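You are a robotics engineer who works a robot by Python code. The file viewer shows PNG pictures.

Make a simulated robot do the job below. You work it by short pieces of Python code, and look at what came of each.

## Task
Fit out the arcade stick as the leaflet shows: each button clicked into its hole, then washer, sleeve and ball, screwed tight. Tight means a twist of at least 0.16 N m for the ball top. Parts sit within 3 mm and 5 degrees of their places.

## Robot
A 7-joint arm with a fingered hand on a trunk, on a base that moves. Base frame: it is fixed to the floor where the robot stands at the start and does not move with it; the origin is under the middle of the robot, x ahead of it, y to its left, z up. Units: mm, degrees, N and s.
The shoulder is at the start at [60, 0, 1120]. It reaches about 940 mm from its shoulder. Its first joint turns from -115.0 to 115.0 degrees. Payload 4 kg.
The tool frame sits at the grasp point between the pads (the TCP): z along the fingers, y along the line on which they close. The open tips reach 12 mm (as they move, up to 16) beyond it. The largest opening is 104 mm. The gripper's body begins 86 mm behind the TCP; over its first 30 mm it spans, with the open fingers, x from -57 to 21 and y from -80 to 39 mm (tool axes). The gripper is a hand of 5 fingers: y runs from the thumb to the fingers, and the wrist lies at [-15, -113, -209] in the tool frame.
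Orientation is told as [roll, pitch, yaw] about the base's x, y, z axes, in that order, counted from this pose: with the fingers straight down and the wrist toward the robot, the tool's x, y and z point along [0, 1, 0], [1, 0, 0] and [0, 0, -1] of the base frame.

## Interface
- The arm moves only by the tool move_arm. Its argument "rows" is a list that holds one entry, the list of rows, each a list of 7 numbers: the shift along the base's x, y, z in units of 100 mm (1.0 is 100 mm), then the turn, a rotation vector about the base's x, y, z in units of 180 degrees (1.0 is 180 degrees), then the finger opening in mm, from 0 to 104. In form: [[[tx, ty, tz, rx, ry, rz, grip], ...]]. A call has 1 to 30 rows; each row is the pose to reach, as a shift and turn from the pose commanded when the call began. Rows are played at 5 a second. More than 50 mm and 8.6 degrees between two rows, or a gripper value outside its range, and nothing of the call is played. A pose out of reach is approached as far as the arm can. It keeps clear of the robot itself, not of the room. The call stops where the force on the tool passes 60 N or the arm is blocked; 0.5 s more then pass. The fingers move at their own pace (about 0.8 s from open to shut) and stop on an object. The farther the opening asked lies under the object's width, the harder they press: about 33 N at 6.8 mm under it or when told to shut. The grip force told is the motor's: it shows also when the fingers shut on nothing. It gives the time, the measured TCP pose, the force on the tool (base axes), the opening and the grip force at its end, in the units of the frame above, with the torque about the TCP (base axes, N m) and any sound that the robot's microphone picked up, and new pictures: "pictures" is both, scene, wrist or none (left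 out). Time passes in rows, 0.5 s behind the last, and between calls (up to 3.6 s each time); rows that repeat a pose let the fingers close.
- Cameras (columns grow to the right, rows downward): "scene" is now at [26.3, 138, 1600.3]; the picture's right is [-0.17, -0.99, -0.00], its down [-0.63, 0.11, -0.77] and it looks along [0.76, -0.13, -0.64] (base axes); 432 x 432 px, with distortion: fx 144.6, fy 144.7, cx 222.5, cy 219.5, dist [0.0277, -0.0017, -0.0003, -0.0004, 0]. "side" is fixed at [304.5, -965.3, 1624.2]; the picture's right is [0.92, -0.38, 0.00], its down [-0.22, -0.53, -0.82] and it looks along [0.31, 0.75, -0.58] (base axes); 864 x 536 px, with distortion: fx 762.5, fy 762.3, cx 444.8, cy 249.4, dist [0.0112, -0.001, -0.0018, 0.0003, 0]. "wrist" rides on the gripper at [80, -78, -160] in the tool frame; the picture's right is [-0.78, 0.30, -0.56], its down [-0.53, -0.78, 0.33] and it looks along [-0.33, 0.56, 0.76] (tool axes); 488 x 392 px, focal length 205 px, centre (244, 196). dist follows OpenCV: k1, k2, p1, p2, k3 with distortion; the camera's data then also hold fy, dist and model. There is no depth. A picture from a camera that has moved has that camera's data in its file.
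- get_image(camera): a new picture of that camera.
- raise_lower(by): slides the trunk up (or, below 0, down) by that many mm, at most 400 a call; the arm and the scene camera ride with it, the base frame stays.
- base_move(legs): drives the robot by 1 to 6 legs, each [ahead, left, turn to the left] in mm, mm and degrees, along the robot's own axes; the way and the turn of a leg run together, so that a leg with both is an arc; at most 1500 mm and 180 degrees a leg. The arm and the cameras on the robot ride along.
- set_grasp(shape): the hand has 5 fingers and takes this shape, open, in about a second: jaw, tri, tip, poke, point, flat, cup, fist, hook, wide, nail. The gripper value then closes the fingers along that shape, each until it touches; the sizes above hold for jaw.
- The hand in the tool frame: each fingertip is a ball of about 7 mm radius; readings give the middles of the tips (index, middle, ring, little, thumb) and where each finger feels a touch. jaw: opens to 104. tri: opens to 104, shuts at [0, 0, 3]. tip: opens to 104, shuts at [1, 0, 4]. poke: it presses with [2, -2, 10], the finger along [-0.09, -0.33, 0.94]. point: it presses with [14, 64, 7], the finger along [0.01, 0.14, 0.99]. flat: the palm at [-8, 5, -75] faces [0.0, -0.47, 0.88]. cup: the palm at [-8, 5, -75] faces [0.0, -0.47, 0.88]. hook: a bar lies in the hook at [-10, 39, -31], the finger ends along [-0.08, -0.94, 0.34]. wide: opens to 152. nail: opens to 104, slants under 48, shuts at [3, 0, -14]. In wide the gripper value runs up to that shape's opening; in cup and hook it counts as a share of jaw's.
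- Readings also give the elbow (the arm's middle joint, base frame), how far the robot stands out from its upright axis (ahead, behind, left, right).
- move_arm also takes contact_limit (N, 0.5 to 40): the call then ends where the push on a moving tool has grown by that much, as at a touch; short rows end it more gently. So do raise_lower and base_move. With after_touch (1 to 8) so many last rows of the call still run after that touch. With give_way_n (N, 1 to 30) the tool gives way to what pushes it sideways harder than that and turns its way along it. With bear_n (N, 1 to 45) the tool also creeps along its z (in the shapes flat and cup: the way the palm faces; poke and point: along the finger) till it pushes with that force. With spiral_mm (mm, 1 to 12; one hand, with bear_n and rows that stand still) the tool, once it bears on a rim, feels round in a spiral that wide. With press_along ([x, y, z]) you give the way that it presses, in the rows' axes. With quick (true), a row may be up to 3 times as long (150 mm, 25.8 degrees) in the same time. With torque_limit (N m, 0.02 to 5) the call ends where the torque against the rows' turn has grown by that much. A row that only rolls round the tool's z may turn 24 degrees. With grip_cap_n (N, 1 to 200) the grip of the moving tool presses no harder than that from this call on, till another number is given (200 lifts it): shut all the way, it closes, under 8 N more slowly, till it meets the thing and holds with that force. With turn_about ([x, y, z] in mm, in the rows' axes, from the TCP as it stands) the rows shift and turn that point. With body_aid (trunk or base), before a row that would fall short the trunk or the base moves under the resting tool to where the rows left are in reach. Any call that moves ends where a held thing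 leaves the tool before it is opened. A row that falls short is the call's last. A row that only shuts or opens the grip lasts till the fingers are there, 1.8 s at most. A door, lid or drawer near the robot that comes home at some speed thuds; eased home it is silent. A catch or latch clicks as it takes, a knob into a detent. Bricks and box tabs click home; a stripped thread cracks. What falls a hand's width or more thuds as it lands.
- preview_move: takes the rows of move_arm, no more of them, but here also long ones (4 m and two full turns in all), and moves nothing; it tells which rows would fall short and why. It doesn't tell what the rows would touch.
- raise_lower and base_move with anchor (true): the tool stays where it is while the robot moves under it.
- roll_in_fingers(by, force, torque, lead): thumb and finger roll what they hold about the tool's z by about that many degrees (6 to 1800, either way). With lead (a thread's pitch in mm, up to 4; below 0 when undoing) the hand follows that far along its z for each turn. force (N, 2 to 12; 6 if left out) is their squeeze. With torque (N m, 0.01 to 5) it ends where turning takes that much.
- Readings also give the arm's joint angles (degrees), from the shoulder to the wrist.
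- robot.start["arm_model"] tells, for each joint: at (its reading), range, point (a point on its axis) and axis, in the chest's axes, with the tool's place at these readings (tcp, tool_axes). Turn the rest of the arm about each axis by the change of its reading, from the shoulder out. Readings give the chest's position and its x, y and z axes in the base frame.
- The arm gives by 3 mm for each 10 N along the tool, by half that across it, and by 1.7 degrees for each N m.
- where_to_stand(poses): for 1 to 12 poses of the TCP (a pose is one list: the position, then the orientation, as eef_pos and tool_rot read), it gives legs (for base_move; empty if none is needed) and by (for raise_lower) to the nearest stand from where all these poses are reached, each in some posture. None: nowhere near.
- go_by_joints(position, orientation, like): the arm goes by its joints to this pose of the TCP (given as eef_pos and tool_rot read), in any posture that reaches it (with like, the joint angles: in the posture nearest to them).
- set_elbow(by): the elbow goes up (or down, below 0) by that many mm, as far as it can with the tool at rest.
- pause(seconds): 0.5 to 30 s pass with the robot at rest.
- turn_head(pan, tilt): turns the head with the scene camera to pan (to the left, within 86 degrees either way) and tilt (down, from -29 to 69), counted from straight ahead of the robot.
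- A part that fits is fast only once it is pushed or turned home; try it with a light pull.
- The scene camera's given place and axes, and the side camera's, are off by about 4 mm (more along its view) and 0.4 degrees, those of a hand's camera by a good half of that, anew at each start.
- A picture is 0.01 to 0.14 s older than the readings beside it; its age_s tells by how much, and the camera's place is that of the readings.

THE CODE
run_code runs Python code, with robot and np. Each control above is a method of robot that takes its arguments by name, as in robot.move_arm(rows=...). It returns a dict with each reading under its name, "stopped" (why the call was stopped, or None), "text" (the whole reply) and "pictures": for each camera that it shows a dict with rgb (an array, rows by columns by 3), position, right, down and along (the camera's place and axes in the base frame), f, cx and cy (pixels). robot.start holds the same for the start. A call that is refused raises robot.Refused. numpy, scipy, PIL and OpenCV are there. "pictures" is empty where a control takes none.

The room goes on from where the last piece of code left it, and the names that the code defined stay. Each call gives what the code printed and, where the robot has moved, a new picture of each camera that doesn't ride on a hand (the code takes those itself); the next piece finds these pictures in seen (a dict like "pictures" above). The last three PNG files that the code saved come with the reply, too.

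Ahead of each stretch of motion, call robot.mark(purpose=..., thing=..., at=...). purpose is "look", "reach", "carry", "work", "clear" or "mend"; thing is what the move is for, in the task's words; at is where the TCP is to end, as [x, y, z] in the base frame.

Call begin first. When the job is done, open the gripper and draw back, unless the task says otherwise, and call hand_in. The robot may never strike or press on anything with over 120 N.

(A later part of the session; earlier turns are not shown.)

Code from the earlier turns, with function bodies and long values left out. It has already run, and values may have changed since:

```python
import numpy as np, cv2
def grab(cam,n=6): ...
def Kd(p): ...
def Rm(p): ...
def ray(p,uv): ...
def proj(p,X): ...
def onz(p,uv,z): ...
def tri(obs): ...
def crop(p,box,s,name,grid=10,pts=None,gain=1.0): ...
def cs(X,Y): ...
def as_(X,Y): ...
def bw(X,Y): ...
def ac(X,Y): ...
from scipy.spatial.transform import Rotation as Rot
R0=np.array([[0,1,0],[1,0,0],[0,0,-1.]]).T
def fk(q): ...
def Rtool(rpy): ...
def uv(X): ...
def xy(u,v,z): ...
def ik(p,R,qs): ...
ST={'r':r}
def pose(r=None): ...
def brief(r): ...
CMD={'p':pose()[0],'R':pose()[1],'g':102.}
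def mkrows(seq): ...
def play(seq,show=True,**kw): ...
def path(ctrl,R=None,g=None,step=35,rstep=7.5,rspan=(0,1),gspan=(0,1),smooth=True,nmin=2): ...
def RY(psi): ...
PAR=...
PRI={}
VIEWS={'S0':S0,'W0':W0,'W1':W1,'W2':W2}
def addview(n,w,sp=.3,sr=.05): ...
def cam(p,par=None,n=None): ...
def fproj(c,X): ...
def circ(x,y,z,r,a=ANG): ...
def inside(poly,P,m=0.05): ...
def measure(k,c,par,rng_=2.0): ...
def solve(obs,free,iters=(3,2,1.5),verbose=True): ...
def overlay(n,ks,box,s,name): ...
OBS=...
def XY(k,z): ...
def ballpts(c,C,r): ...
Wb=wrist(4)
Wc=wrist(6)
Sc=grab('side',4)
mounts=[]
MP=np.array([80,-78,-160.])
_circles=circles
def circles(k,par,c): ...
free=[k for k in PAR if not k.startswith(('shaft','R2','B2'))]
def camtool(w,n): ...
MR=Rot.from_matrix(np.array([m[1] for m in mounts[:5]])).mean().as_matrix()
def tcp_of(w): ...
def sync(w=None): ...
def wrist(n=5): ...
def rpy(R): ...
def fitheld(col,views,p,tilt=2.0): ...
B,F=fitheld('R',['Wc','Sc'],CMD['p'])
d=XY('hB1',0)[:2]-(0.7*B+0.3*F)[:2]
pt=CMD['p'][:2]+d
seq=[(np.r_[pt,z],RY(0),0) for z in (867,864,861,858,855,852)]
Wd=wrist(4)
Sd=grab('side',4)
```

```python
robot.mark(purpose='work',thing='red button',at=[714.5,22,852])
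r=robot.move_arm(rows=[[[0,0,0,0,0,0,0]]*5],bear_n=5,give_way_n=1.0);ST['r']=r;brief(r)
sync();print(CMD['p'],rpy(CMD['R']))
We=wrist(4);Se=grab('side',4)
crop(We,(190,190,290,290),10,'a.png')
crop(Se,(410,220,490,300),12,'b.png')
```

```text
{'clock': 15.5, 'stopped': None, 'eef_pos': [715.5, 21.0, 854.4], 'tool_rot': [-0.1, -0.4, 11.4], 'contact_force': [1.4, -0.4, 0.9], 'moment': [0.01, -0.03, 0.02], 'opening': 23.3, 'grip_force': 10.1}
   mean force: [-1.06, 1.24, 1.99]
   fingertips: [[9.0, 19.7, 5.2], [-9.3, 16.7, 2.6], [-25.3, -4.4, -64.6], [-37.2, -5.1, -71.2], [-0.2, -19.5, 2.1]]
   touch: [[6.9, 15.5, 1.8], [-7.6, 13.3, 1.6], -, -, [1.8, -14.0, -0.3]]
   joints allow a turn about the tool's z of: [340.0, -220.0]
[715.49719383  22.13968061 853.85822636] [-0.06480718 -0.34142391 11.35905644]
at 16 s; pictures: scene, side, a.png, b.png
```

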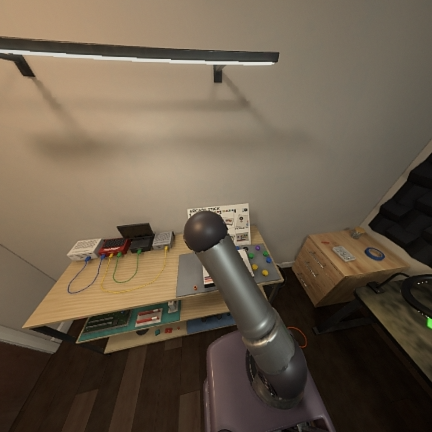

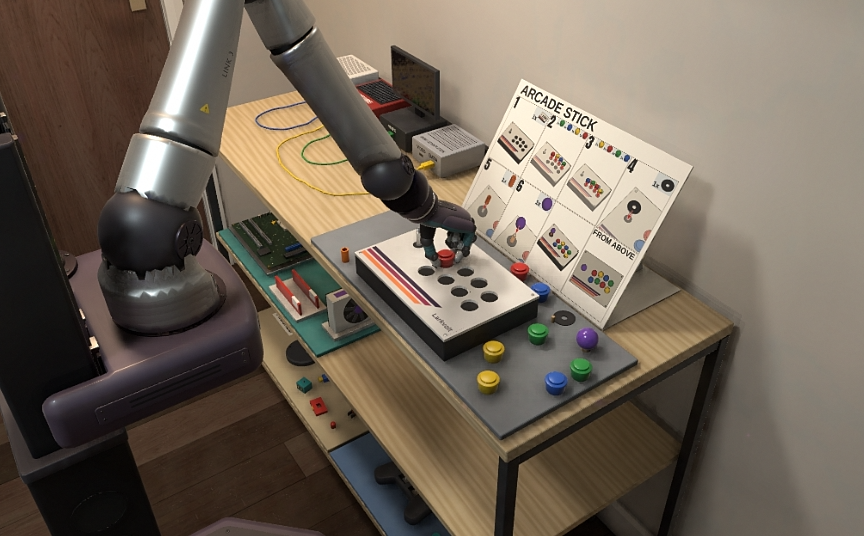

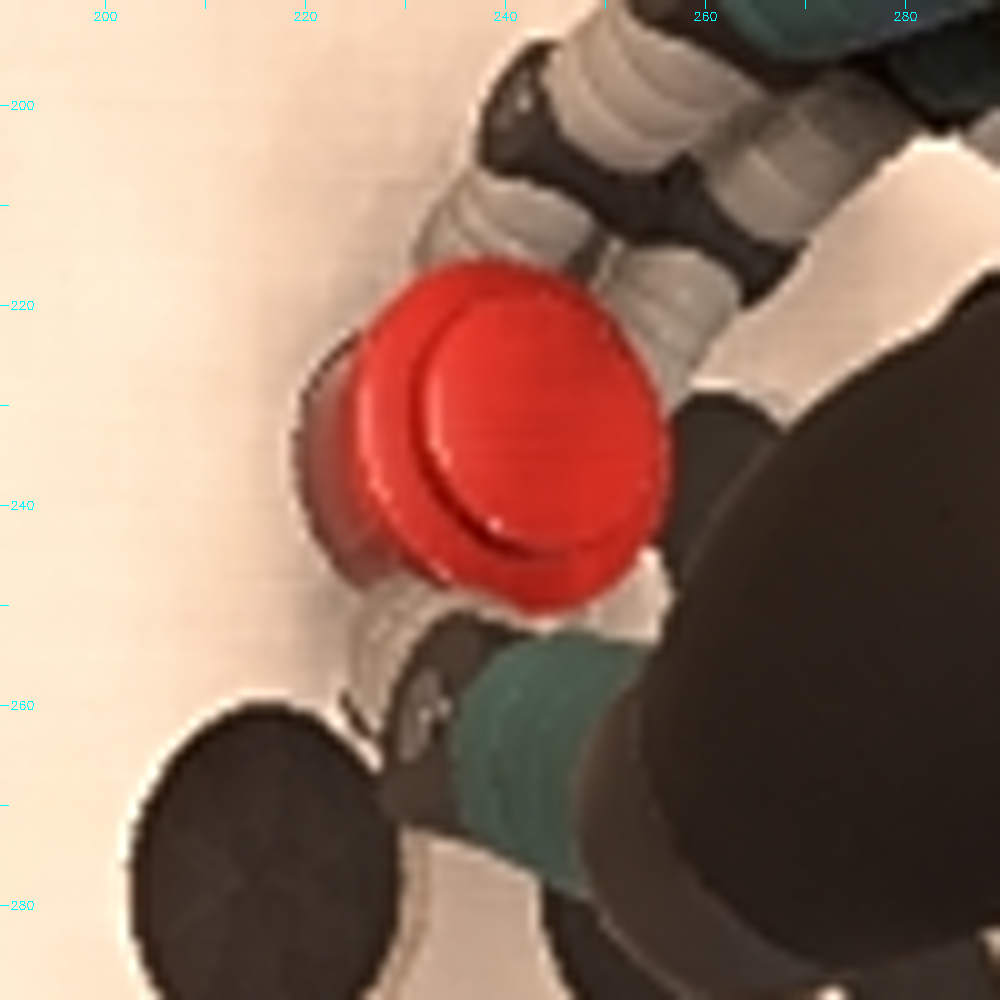

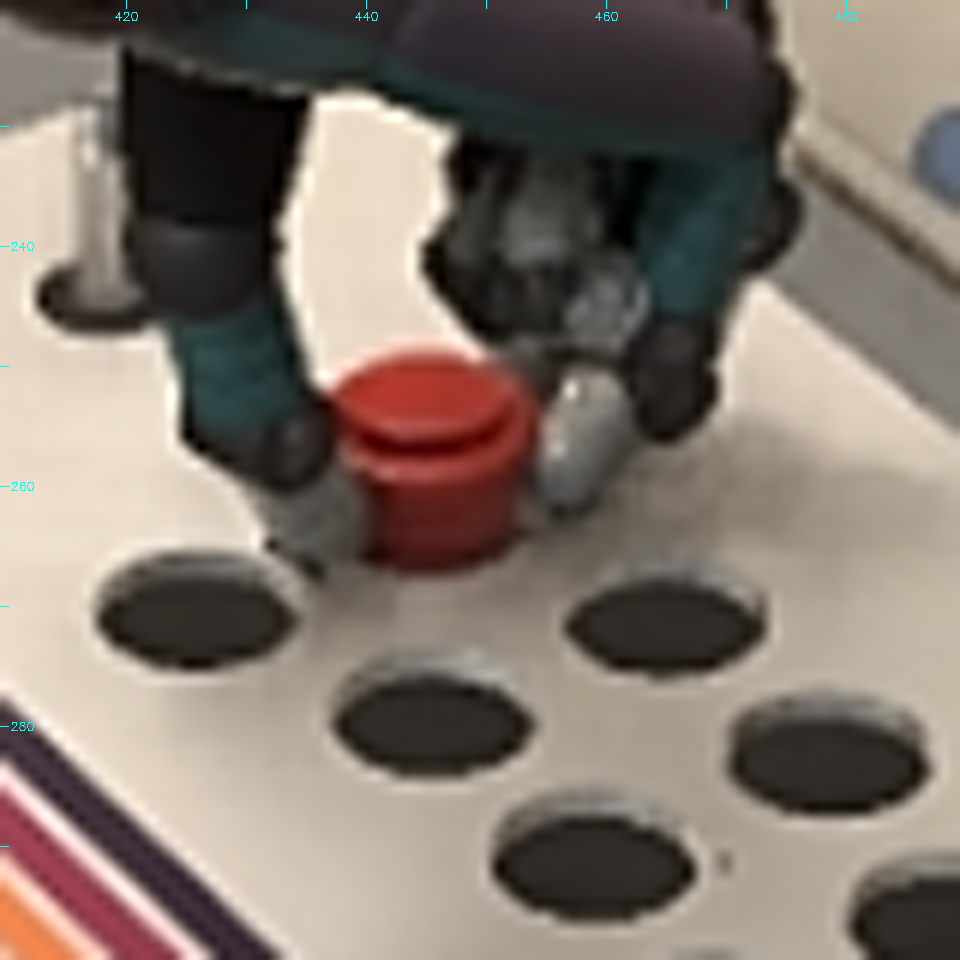

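```python
def locate(n,w,ks,sp=.6):
    addview(n,w,sp,.08)
    solve({n:ks},[n+'_%d'%i for i in range(6)],iters=(2,1.5))
    print('view corr',[round(PAR[n+'_%d'%i],2) for i in range(6)])
locate('Wd',Wd,['hF1','hF3','hF4']);VIEWS['Sd']=Sd
locate('We',We,['hF1','hF3','hF4']);VIEWS['Se']=Se
B,F=fitheld('R',['Wd','Sd'],[714.5,22,857.5],4)
overlay('Wd',['RH'],(200,200,280,280),12,'c.png')
B,F=fitheld('R',['We','Se'],[714.5,22,857.5],4)
print('hole',XY('hB1',PAR['ztop']))
overlay('We',['RH','hB1'],(200,200,280,280),12,'a.png');overlay('Se',['RH','hB1'],(420,230,470,280),16,'b.png')
```

```text
Wd {'hF1': (42, 0.23), 'hF3': (42, 0.12), 'hF4': (57, 0.1)}
view corr [np.float64(1.17), np.float64(-0.83), np.float64(-0.67), np.float64(-0.06), np.float64(0.01), np.float64(-0.01)]
We {'hF1': (45, 0.11), 'hF3': (44, 0.1), 'hF4': (58, 0.1)}
view corr [np.float64(0.1), np.float64(-0.44), np.float64(-0.68), np.float64(-0.01), np.float64(0.04), np.float64(-0.0)]
Wd {'RH': (45, 0.12)}
Sd {'RH': (50, 0.18)}
bottom [716.08  20.29 839.9 ] flange [714.8   21.62 857.04] tilt -4.4 -4.2
We {'RH': (42, 0.19)}
Se {'RH': (47, 0.19)}
bottom [714.7   20.55 839.32] flange [714.7   22.03 856.5 ] tilt -4.9 -0.0
hole [714.9607466   21.18566847 841.17146204]
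at 16 s; pictures: c.png, a.png, b.png
```

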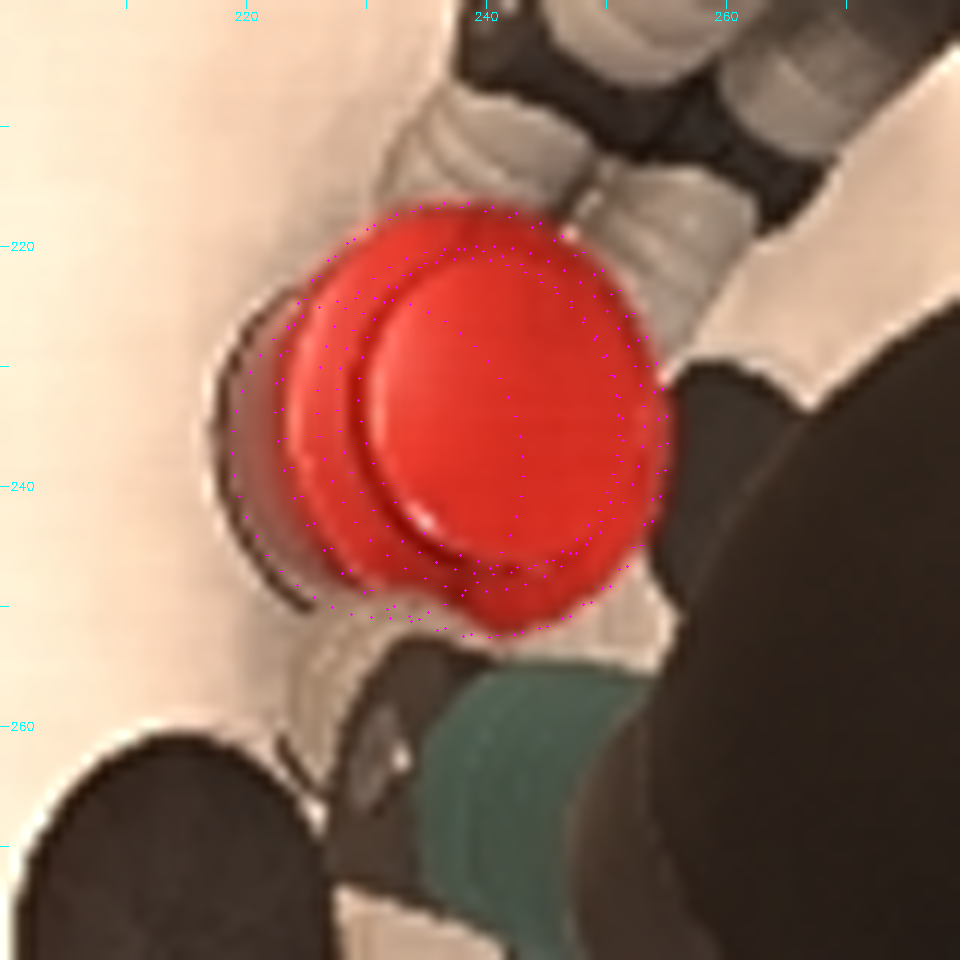

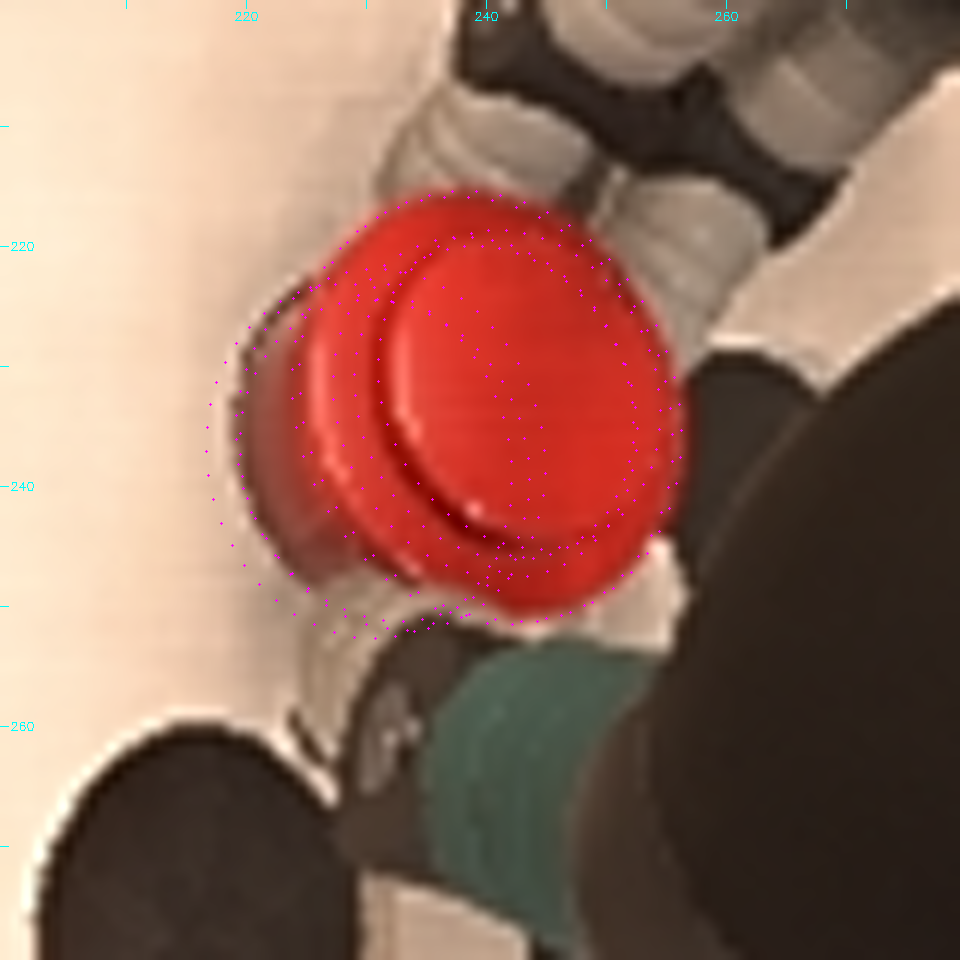

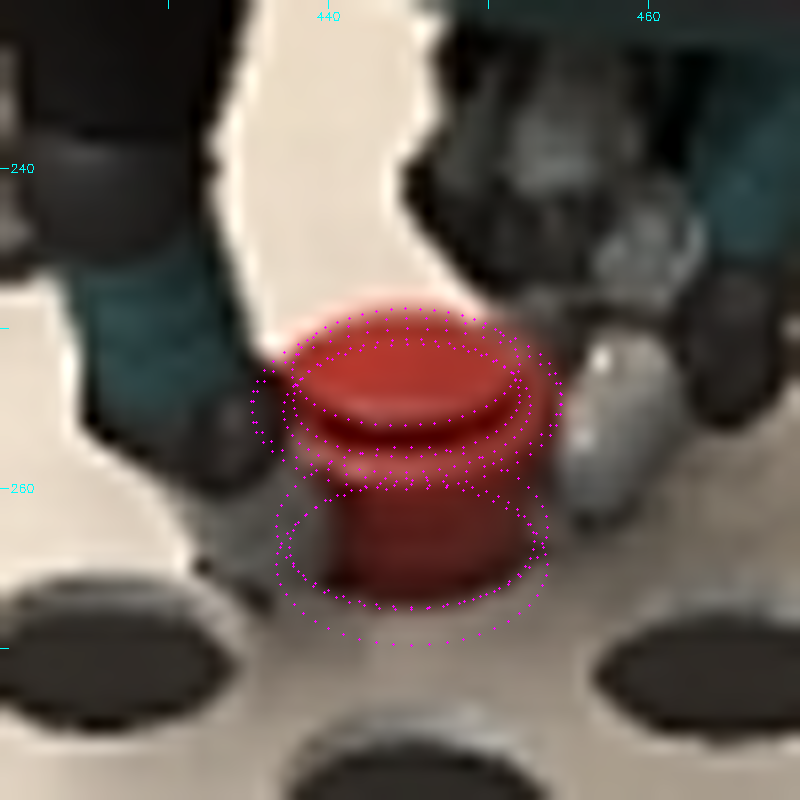

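```python
sync();p=CMD['p'].copy()
robot.mark(purpose='work',thing='red button',at=[715.3,21.6,880])
q=np.array([715.3,21.8,0])
seq=[(p,CMD['R'],34),(p,CMD['R'],43),(np.r_[q[:2],862],RY(0),43),(np.r_[q[:2],875],RY(0),43),(np.r_[q[:2],881],RY(0),30),(np.r_[q[:2],881],RY(0),0)]
r=play(seq,grip_cap_n=30)
sync();print(CMD['p'],rpy(CMD['R']))
Wf=wrist(4);Sf=grab('side',4)
crop(Wf,(190,190,290,290),10,'a.png')
crop(Sf,(410,220,490,300),12,'b.png')
```

```text
{'clock': 20.4, 'stopped': None, 'eef_pos': [715.1, 18.1, 881.6], 'tool_rot': [0.1, 0.1, 11.9], 'contact_force': [-0.2, 0.3, 0.2], 'moment': [-0.02, -0.01, -0.03], 'opening': 0.1, 'grip_force': 30.0}
   fingertips: [[7.9, 2.5, 4.1], [-9.8, -0.1, 2.3], [-25.6, -5.8, -62.8], [-35.8, -7.2, -68.5], [-0.1, 0.1, 1.4]]
   joints allow a turn about the tool's z of: [340.0, -220.0]
[715.1175833   19.45777452 880.98840458] [ 0.01648506  0.21279422 11.98207532]
at 21 s; pictures: scene, side, a.png, b.png
```

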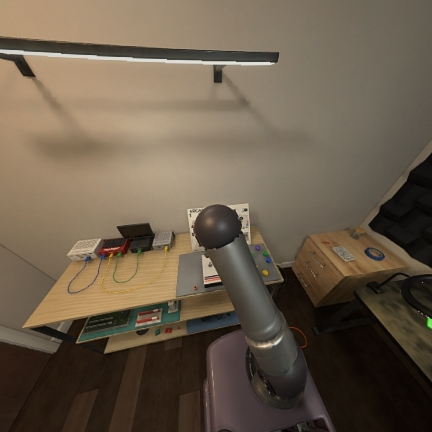

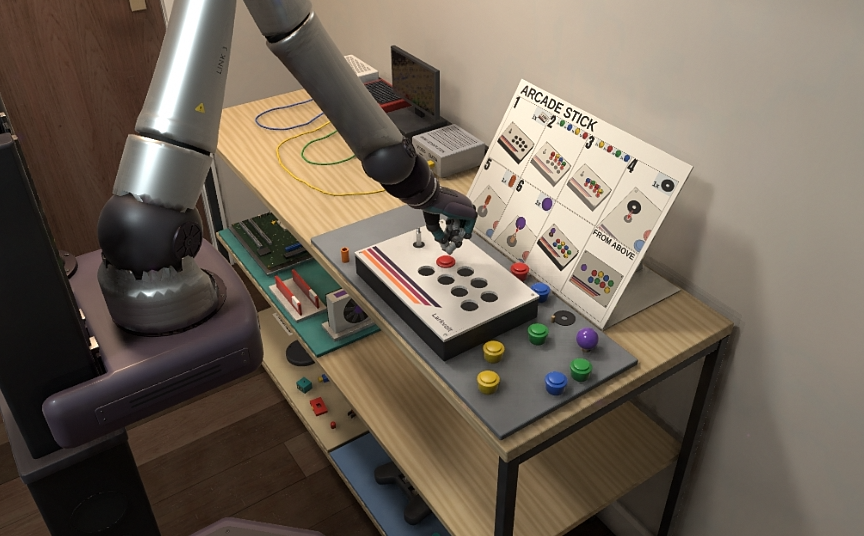

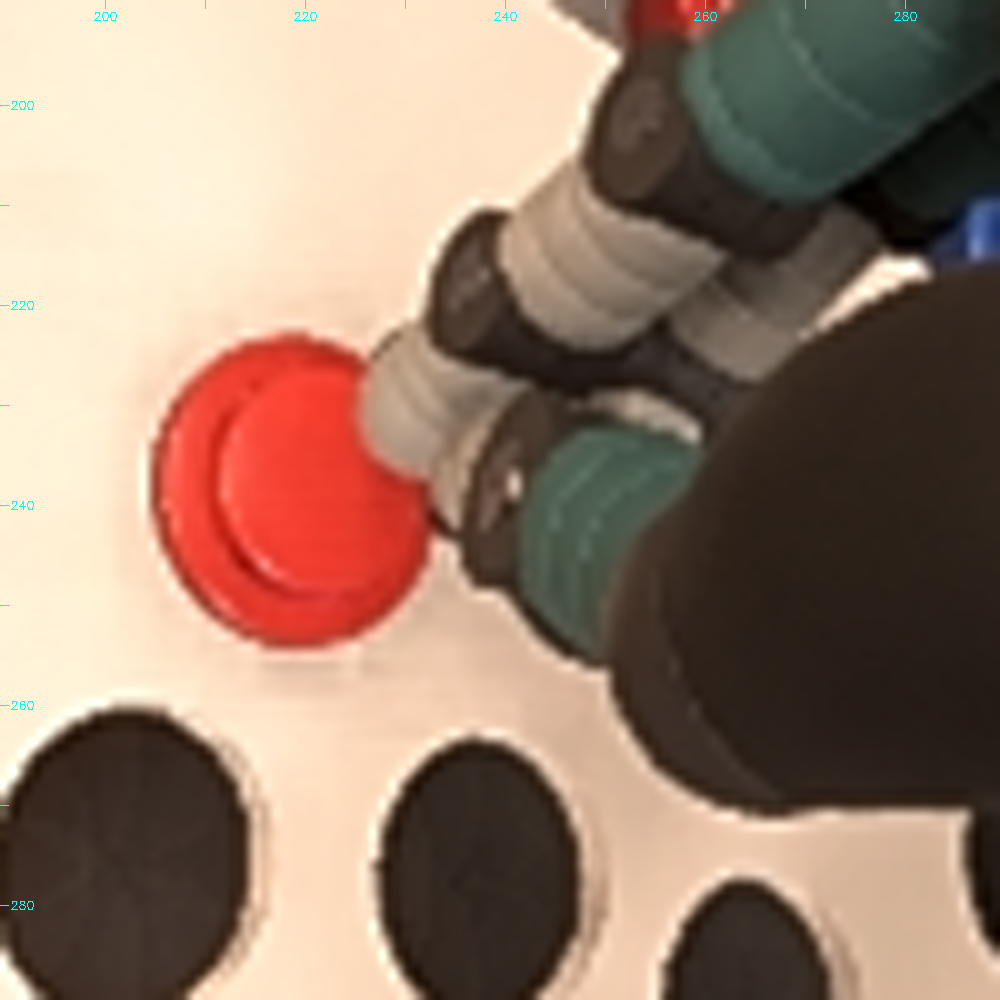

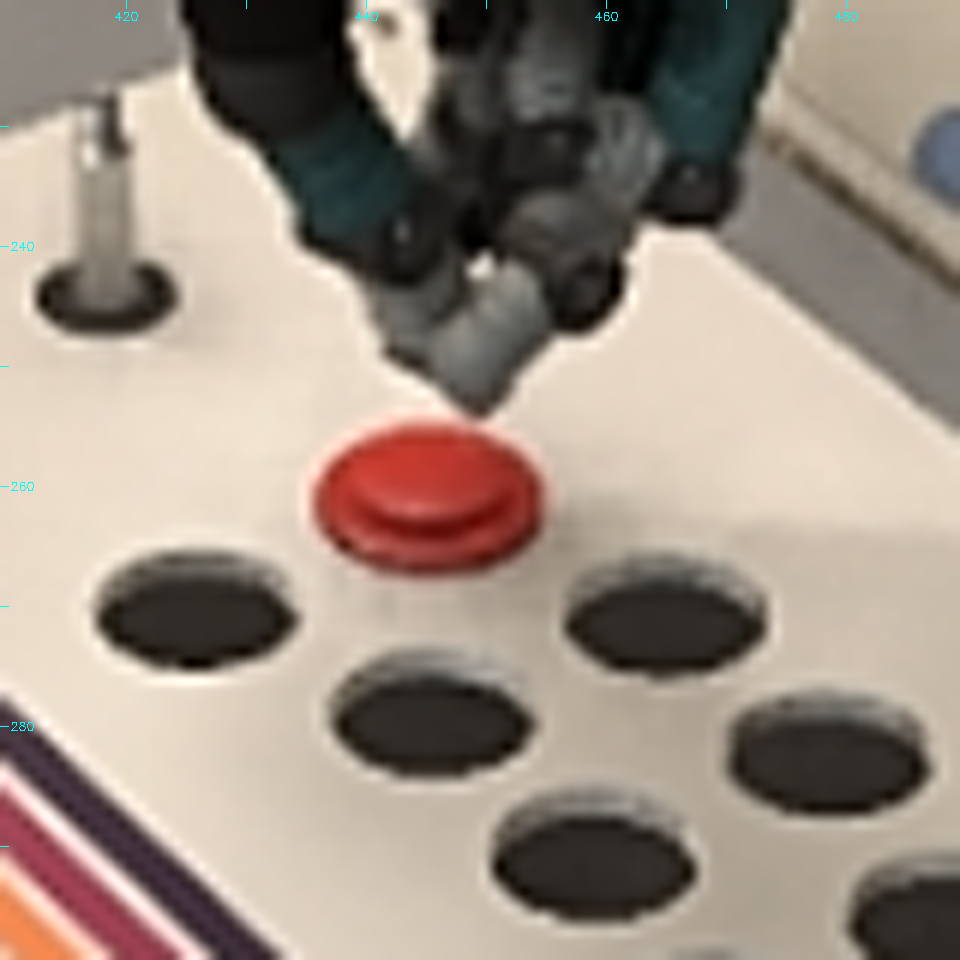

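```python
locate('Wf',Wf,['hF1','hF2','hF3','hF4']);VIEWS['Sf']=Sf
def seated(col,hole,wn,sn=None):
    k=col+'I'
    PAR[k+'x'],PAR[k+'y'],PAR[k+'z']=PAR[hole+'x'],PAR[hole+'y'],PAR['ztop']-PAR['hb']+2
    global measure
    m0=measure
    def m1(kk,c,par,rg=2.0): return [a for a in m0(kk,c,par,rg) if a[0]>=2]
    measure=m1
    try: solve({n:[k] for n in (wn,sn) if n},[k+'x',k+'y',k+'z'] if sn else [k+'z'],iters=(2.5,2,1.5))
    finally: measure=m0
    print(hole,'dx dy',round(PAR[k+'x']-PAR[hole+'x'],2),round(PAR[k+'y']-PAR[hole+'y'],2),'rim above panel',round(PAR[k+'z']+PAR['hb']-PAR['ztop'],2))
seated('R','hB1','Wf','Sf');seated('R','hB1','Wf')
q=XY('hB1',0)[:2]+np.array([0,.5])
robot.mark(purpose='work',thing='red button',at=[q[0],q[1],857])
r=play([(np.r_[q,z],RY(0),0) for z in (872,865,861,858,856,854,852,850,848)],contact_limit=22)
sync();print(CMD['p'],rpy(CMD['R']))
Wg=wrist(4);Sg=grab('side',4)
crop(Wg,(190,190,290,290),10,'a.png')
crop(Sg,(410,220,490,300),12,'b.png')
```

```text
Wf {'hF1': (35, 0.12), 'hF2': (42, 0.13), 'hF3': (50, 0.13), 'hF4': (52, 0.13)}
view corr [np.float64(-0.07), np.float64(-0.11), np.float64(-0.58), np.float64(-0.01), np.float64(0.04), np.float64(0.0)]
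Wf {'RI': (32, 0.2)}
Sf {'RI': (42, 0.17)}
hB1 dx dy 0.36 0.46 rim above panel 2.02
Wf {'RI': (33, 0.4)}
hB1 dx dy 0.0 0.0 rim above panel 1.51
{'clock': 23.6, 'stopped': "stopped in row 9: the force on the tool changed by as much as was asked; the commanded pose now lies on the row's line, as far along as the tool got", 'eef_pos': [718.7, 24.4, 859.8], 'tool_rot': [0.6, -0.6, 11.9], 'contact_force': [-1.9, 0.6, 4.2], 'moment': [0.02, 0.03, 0.0], 'opening': 0.1, 'grip_force': 30.2}
   fingertips: [[8.3, -1.8, 1.7], [-9.9, -6.0, -2.2], [-25.0, -5.2, -64.9], [-36.8, -4.9, -70.7], [0.2, 5.0, -2.6]]
   joints allow a turn about the tool's z of: [340.0, -220.0]
   heard: snap
   stopped in row 9: the force on the tool changed by as much as was asked; the commanded pose now lies on the row's line, as far along as the tool got
[718.8729213   23.50452459 859.38401878] [ 0.56553267 -0.62891367 11.95426705]
at 24 s; pictures: scene, side, a.png, b.png
```

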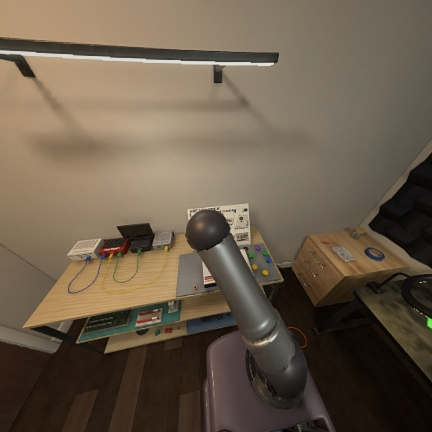

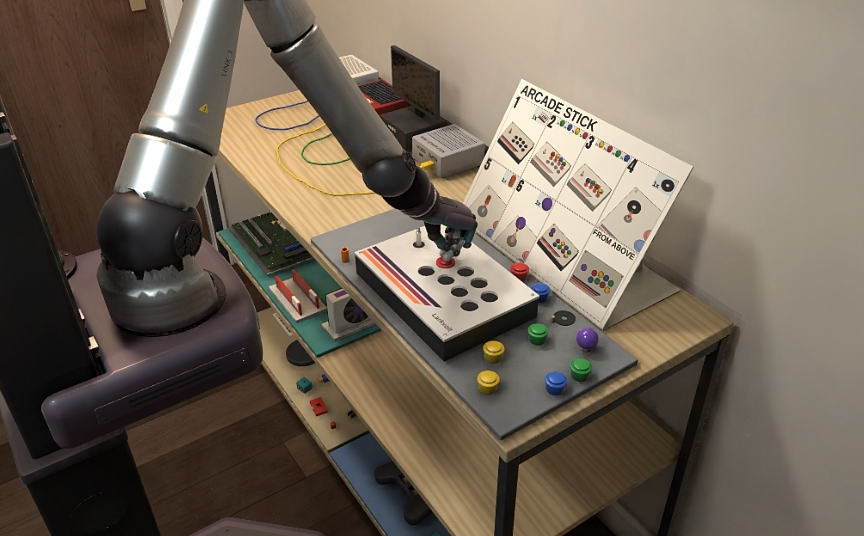

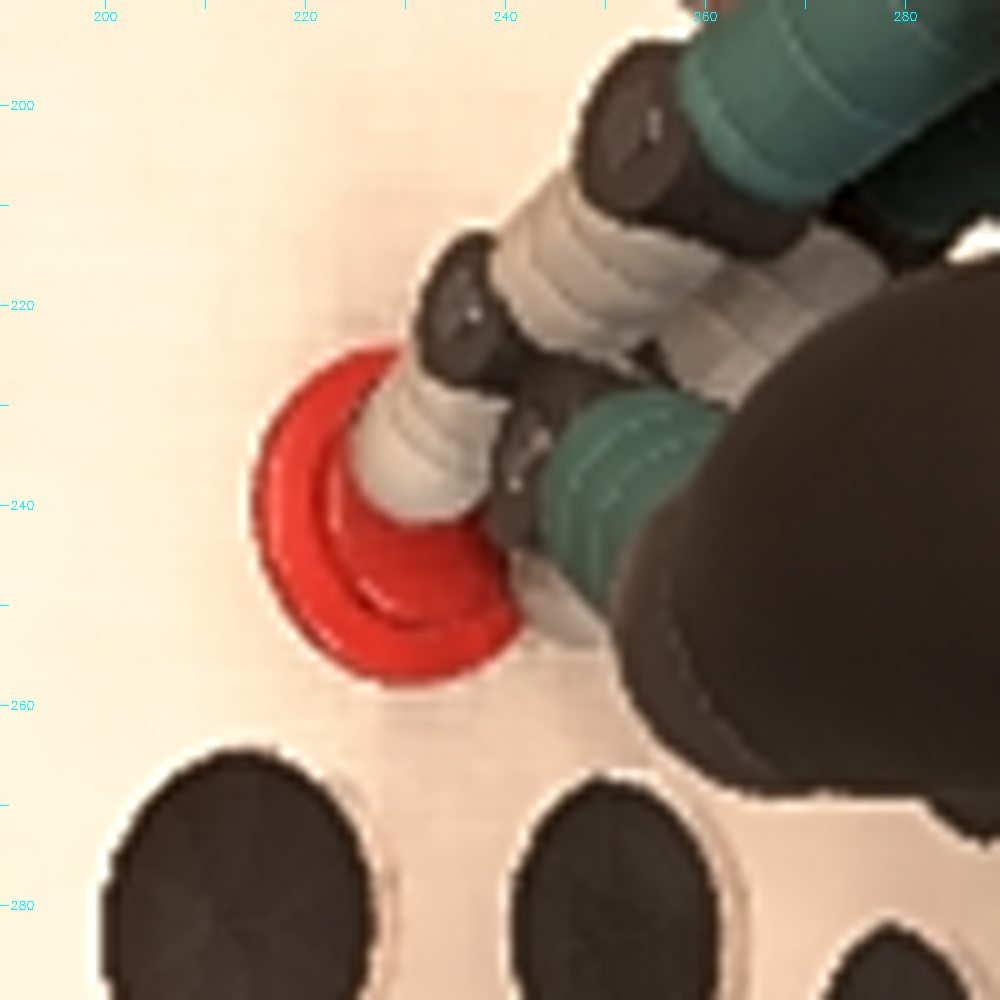

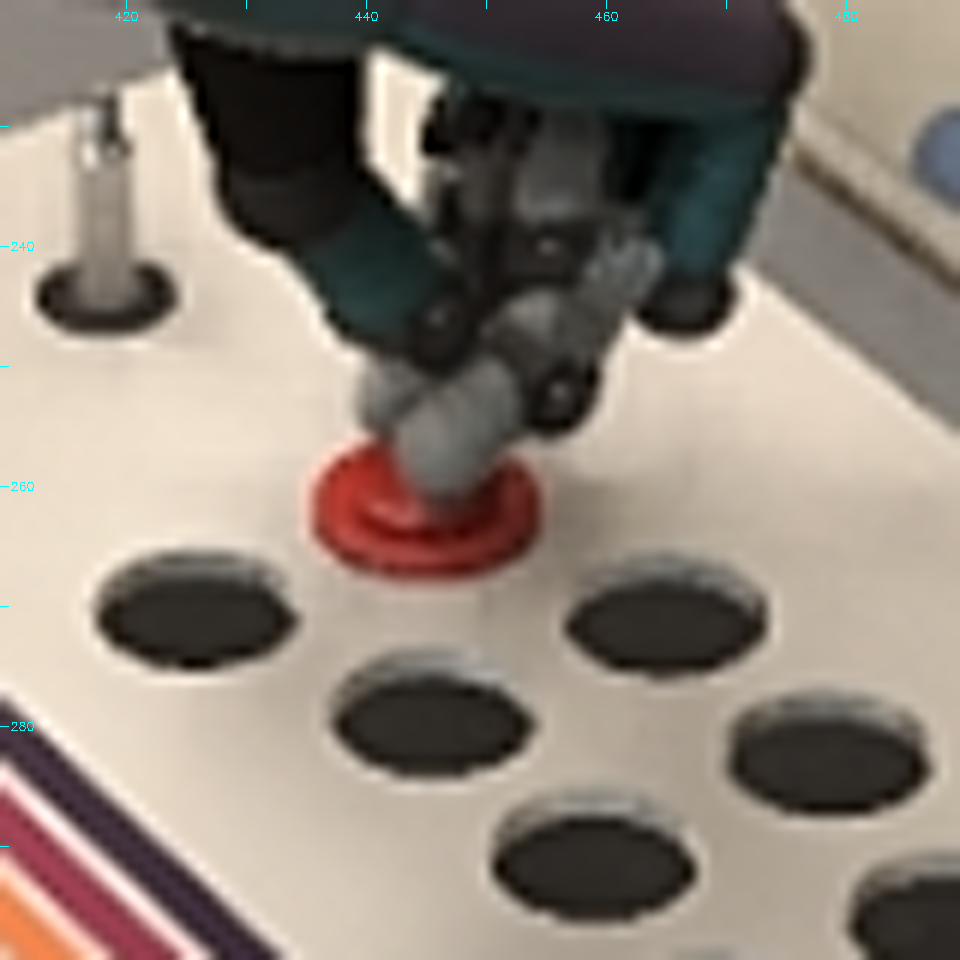

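```python
ZG=813.3
def gpos(k,z,psi=0): return XY(k,z)+RY(psi)@np.array([0.6,0.9,0])
def reach(k,name,psi=0,zt=888,zh=830,g=44,rspan=(0.1,.85),via=[]):
    p0=CMD['p'].copy();t=gpos(k,zh,psi)
    robot.mark(purpose='reach',thing=name,at=list(gpos(k,ZG,psi)))
    seq=path([np.r_[p0[:2],zt]]+via+[np.r_[t[:2],zt],t],R=RY(psi),g=g,step=40,gspan=(.12,.5),rspan=rspan)
    r=play(seq);sync();print('tcp',CMD['p'].round(1),'err',(CMD['p']-t).round(1),rpy(CMD['R']).round(2))
reach('Y1','yellow button')
Wh=wrist();Sh=grab('side',4)
addview('Wh',Wh,.6,.08)
overlay('Wh',['Y1','hF4','hB4','hF3','hB3'],(40,120,320,320),4,'a.png')
crop(Sh,(410,220,560,380),6,'b.png')
```

```text
{'clock': 25.9, 'stopped': None, 'eef_pos': [713.6, -176.2, 828.7], 'tool_rot': [0.0, -0.2, 11.9], 'contact_force': [-0.4, -0.6, 1.3], 'moment': [-0.01, 0.0, 0.01], 'opening': 42.8, 'grip_force': 0.1}
   fingertips: [[9.0, 28.8, 4.4], [-9.0, 29.8, 3.7], [-25.4, -7.7, -56.0], [-37.2, -8.4, -61.7], [0.9, -29.9, 3.5]]
   joints allow a turn about the tool's z of: [360.0, -200.0]
tcp [ 712.8 -177.   828.2] err [-1.5 -0.2 -1.8] [ 0.04 -0.05 12.06]
at 26 s; pictures: scene, side, a.png, b.png
```

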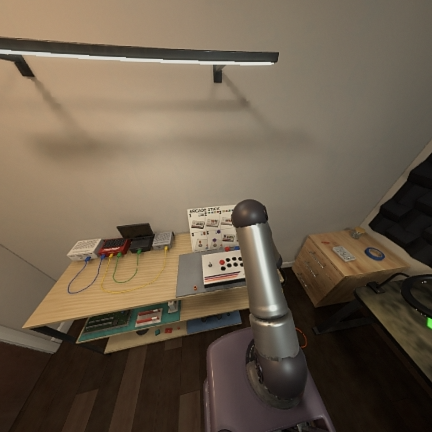

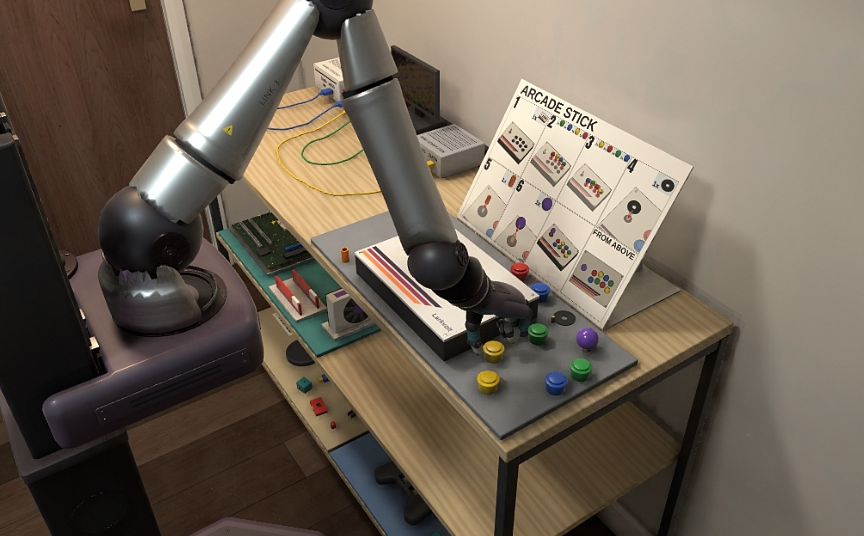

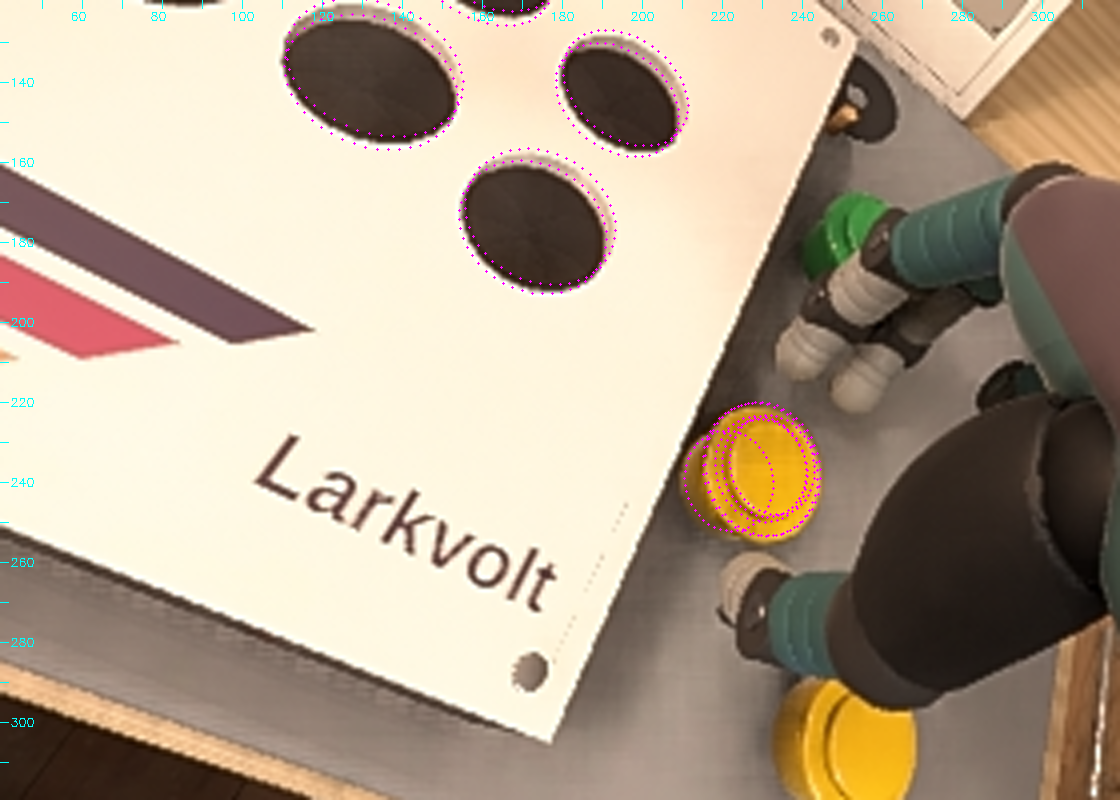

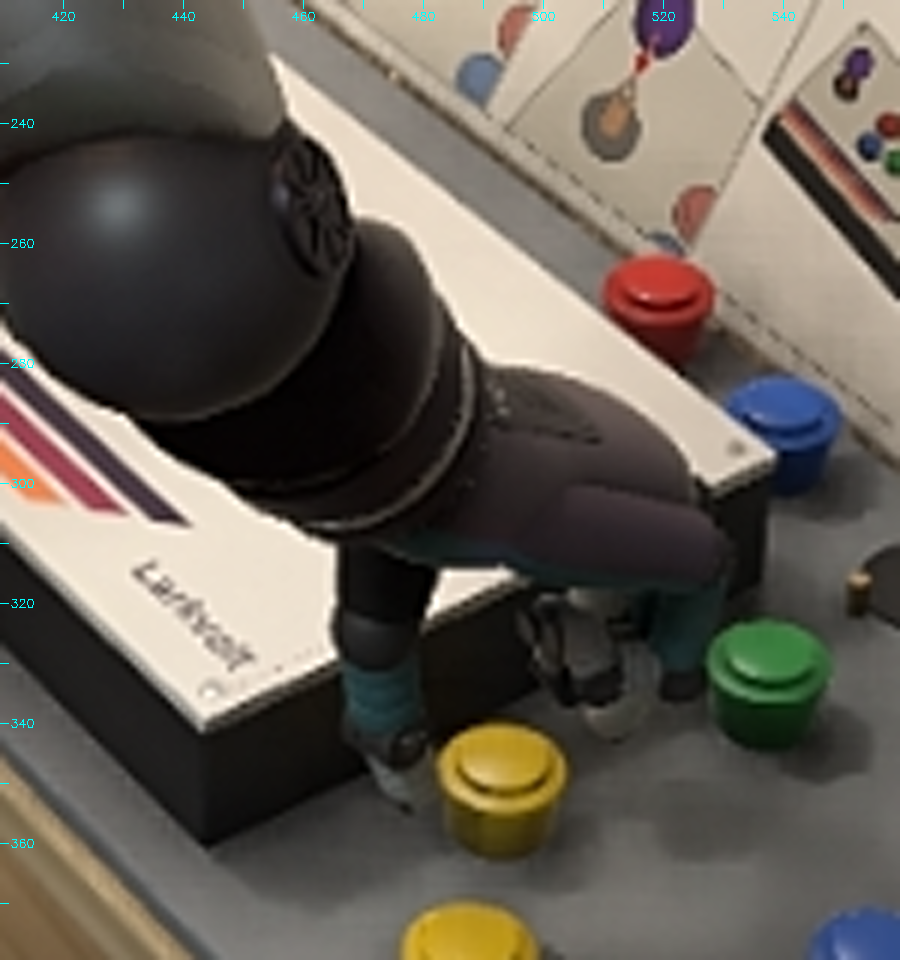

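```python
NV=[0]
def newview(w,sp=.6):
    NV[0]+=1;n='V%d'%NV[0];addview(n,w,sp,.08);return n
def rel_part(k,w):
    """place of part k as this wrist picture sees it (in the frame of that picture's pose)"""
    n=newview(w);kk=k+'_t'
    PAR[kk+'x'],PAR[kk+'y']=PAR[k+'x'],PAR[k+'y']
    solve({n:[kk]},[kk+'x',kk+'y'],iters=(3,2,1.5))
    d=XY(kk,0)-XY(k,0);print('seen offset',d.round(2));assert np.linalg.norm(d)<3.5
    return d
def grasp(k,name,w,psi=0):
    d=rel_part(k,w);sync(w);t=gpos(k,ZG,psi)+d
    robot.mark(purpose='reach',thing=name,at=list(t))
    g=CMD['g']
    r=play([(t+[0,0,8],RY(psi),g),(t+[0,0,2],RY(psi),g),(t,RY(psi),g),(t,RY(psi),0)],grip_cap_n=10)
    sync();print('tcp',CMD['p'].round(1),'err',(CMD['p']-t).round(1))
    assert 24<r['opening']<33 and not r['stopped']
def carry(hole,name,psi=0,zt=892,zh=870,rspan=(.2,.85),via=[]):
    p0=CMD['p'].copy();t=gpos(hole,zh,psi)
    robot.mark(purpose='carry',thing=name,at=list(gpos(hole,858,psi)))
    r=play(path([np.r_[p0[:2],zt]]+via+[np.r_[t[:2],zt],t],R=RY(psi),g=0,step=38,rspan=rspan))
    sync();print('tcp',CMD['p'].round(1),'err',(CMD['p']-t).round(1),rpy(CMD['R']).round(2))
def align(col,hole,refs,side=True):
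    w=wrist();s=grab('side',4);n=newview(w);VIEWS[n+'s']=s
    solve({n:refs},[n+'_%d'%i for i in range(6)],iters=(3,2,1.5))
    corr=np.array([PAR[n+'_%d'%i] for i in range(3)]);print('view corr',corr.round(2))
    B,F=fitheld(col,[n,n+'s'] if side else [n],w['tp']+corr+[0,0,1.2])
    d=XY(hole,0)[:2]-(0.75*B+0.25*F)[:2];print('to go',d.round(2))
    overlay(n,[col+'H']+refs,(170,180,320,320),7,'a.png')
    u,v=proj(s,XY(hole,850))[0].astype(int);overlay(n+'s',[col+'H',hole],(u-35,v-35,u+35,v+30),12,'b.png')
    sync(w);return d,B
grasp('Y1','yellow button',Wh)
carry('hB2','yellow button')
d,B=align('Y','hB2',['hF1','hF2','hF3','hF4'])
```

```text
V1 {'Y1_t': (59, 0.19)}
seen offset [-1.38 -0.17  0.  ]
{'clock': 28.0, 'stopped': None, 'eef_pos': [713.6, -176.9, 814.3], 'tool_rot': [0.0, -0.1, 11.5], 'contact_force': [0.3, -0.4, 0.6], 'moment': [0.03, -0.02, -0.05], 'opening': 26.0, 'grip_force': 7.2}
   fingertips: [[8.6, 20.1, 3.8], [-8.7, 19.3, 4.0], [-25.4, -7.7, -56.0], [-35.7, -8.5, -63.4], [0.1, -23.9, 3.1]]
   touch: [[7.8, 14.7, 4.5], [-6.3, 13.2, 4.0], -, -, [1.8, -17.4, 2.6]]
   joints allow a turn about the tool's z of: [360.0, -200.0]
tcp [ 714.  -176.3  813.6] err [1.  0.7 0.3]
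{'clock': 30.4, 'stopped': None, 'eef_pos': [737.3, -15.1, 872.1], 'tool_rot': [-0.1, -0.1, 12.3], 'contact_force': [0.2, 0.1, 0.6], 'moment': [-0.01, 0.01, 0.01], 'opening': 25.5, 'grip_force': 7.6}
   fingertips: [[8.6, 20.1, 3.8], [-10.0, 17.8, 4.1], [-24.5, -4.7, -65.4], [-37.3, -5.2, -71.2], [-0.2, -22.7, 2.8]]
   touch: [[8.0, 15.8, 3.6], [-7.0, 13.3, 3.7], -, -, [1.0, -17.8, 2.7]]
   joints allow a turn about the tool's z of: [340.0, -210.0]
tcp [738.6 -13.8 870.8] err [ 0.9 -0.7  0.8] [-0.1   0.02 12.41]
V2 {'hF1': (29, 0.1), 'hF2': (37, 0.1), 'hF3': (49, 0.1), 'hF4': (54, 0.1)}
view corr [ 0.27  0.15 -0.2 ]
V2 {'YH': (54, 0.18)}
V2s {'YH': (54, 0.19)}
bottom [735.79 -14.03 850.52] flange [735.73 -14.22 867.76] tilt 0.6 -0.2
to go [1.16 0.19]
at 30 s; pictures: scene, side, a.png, b.png
```

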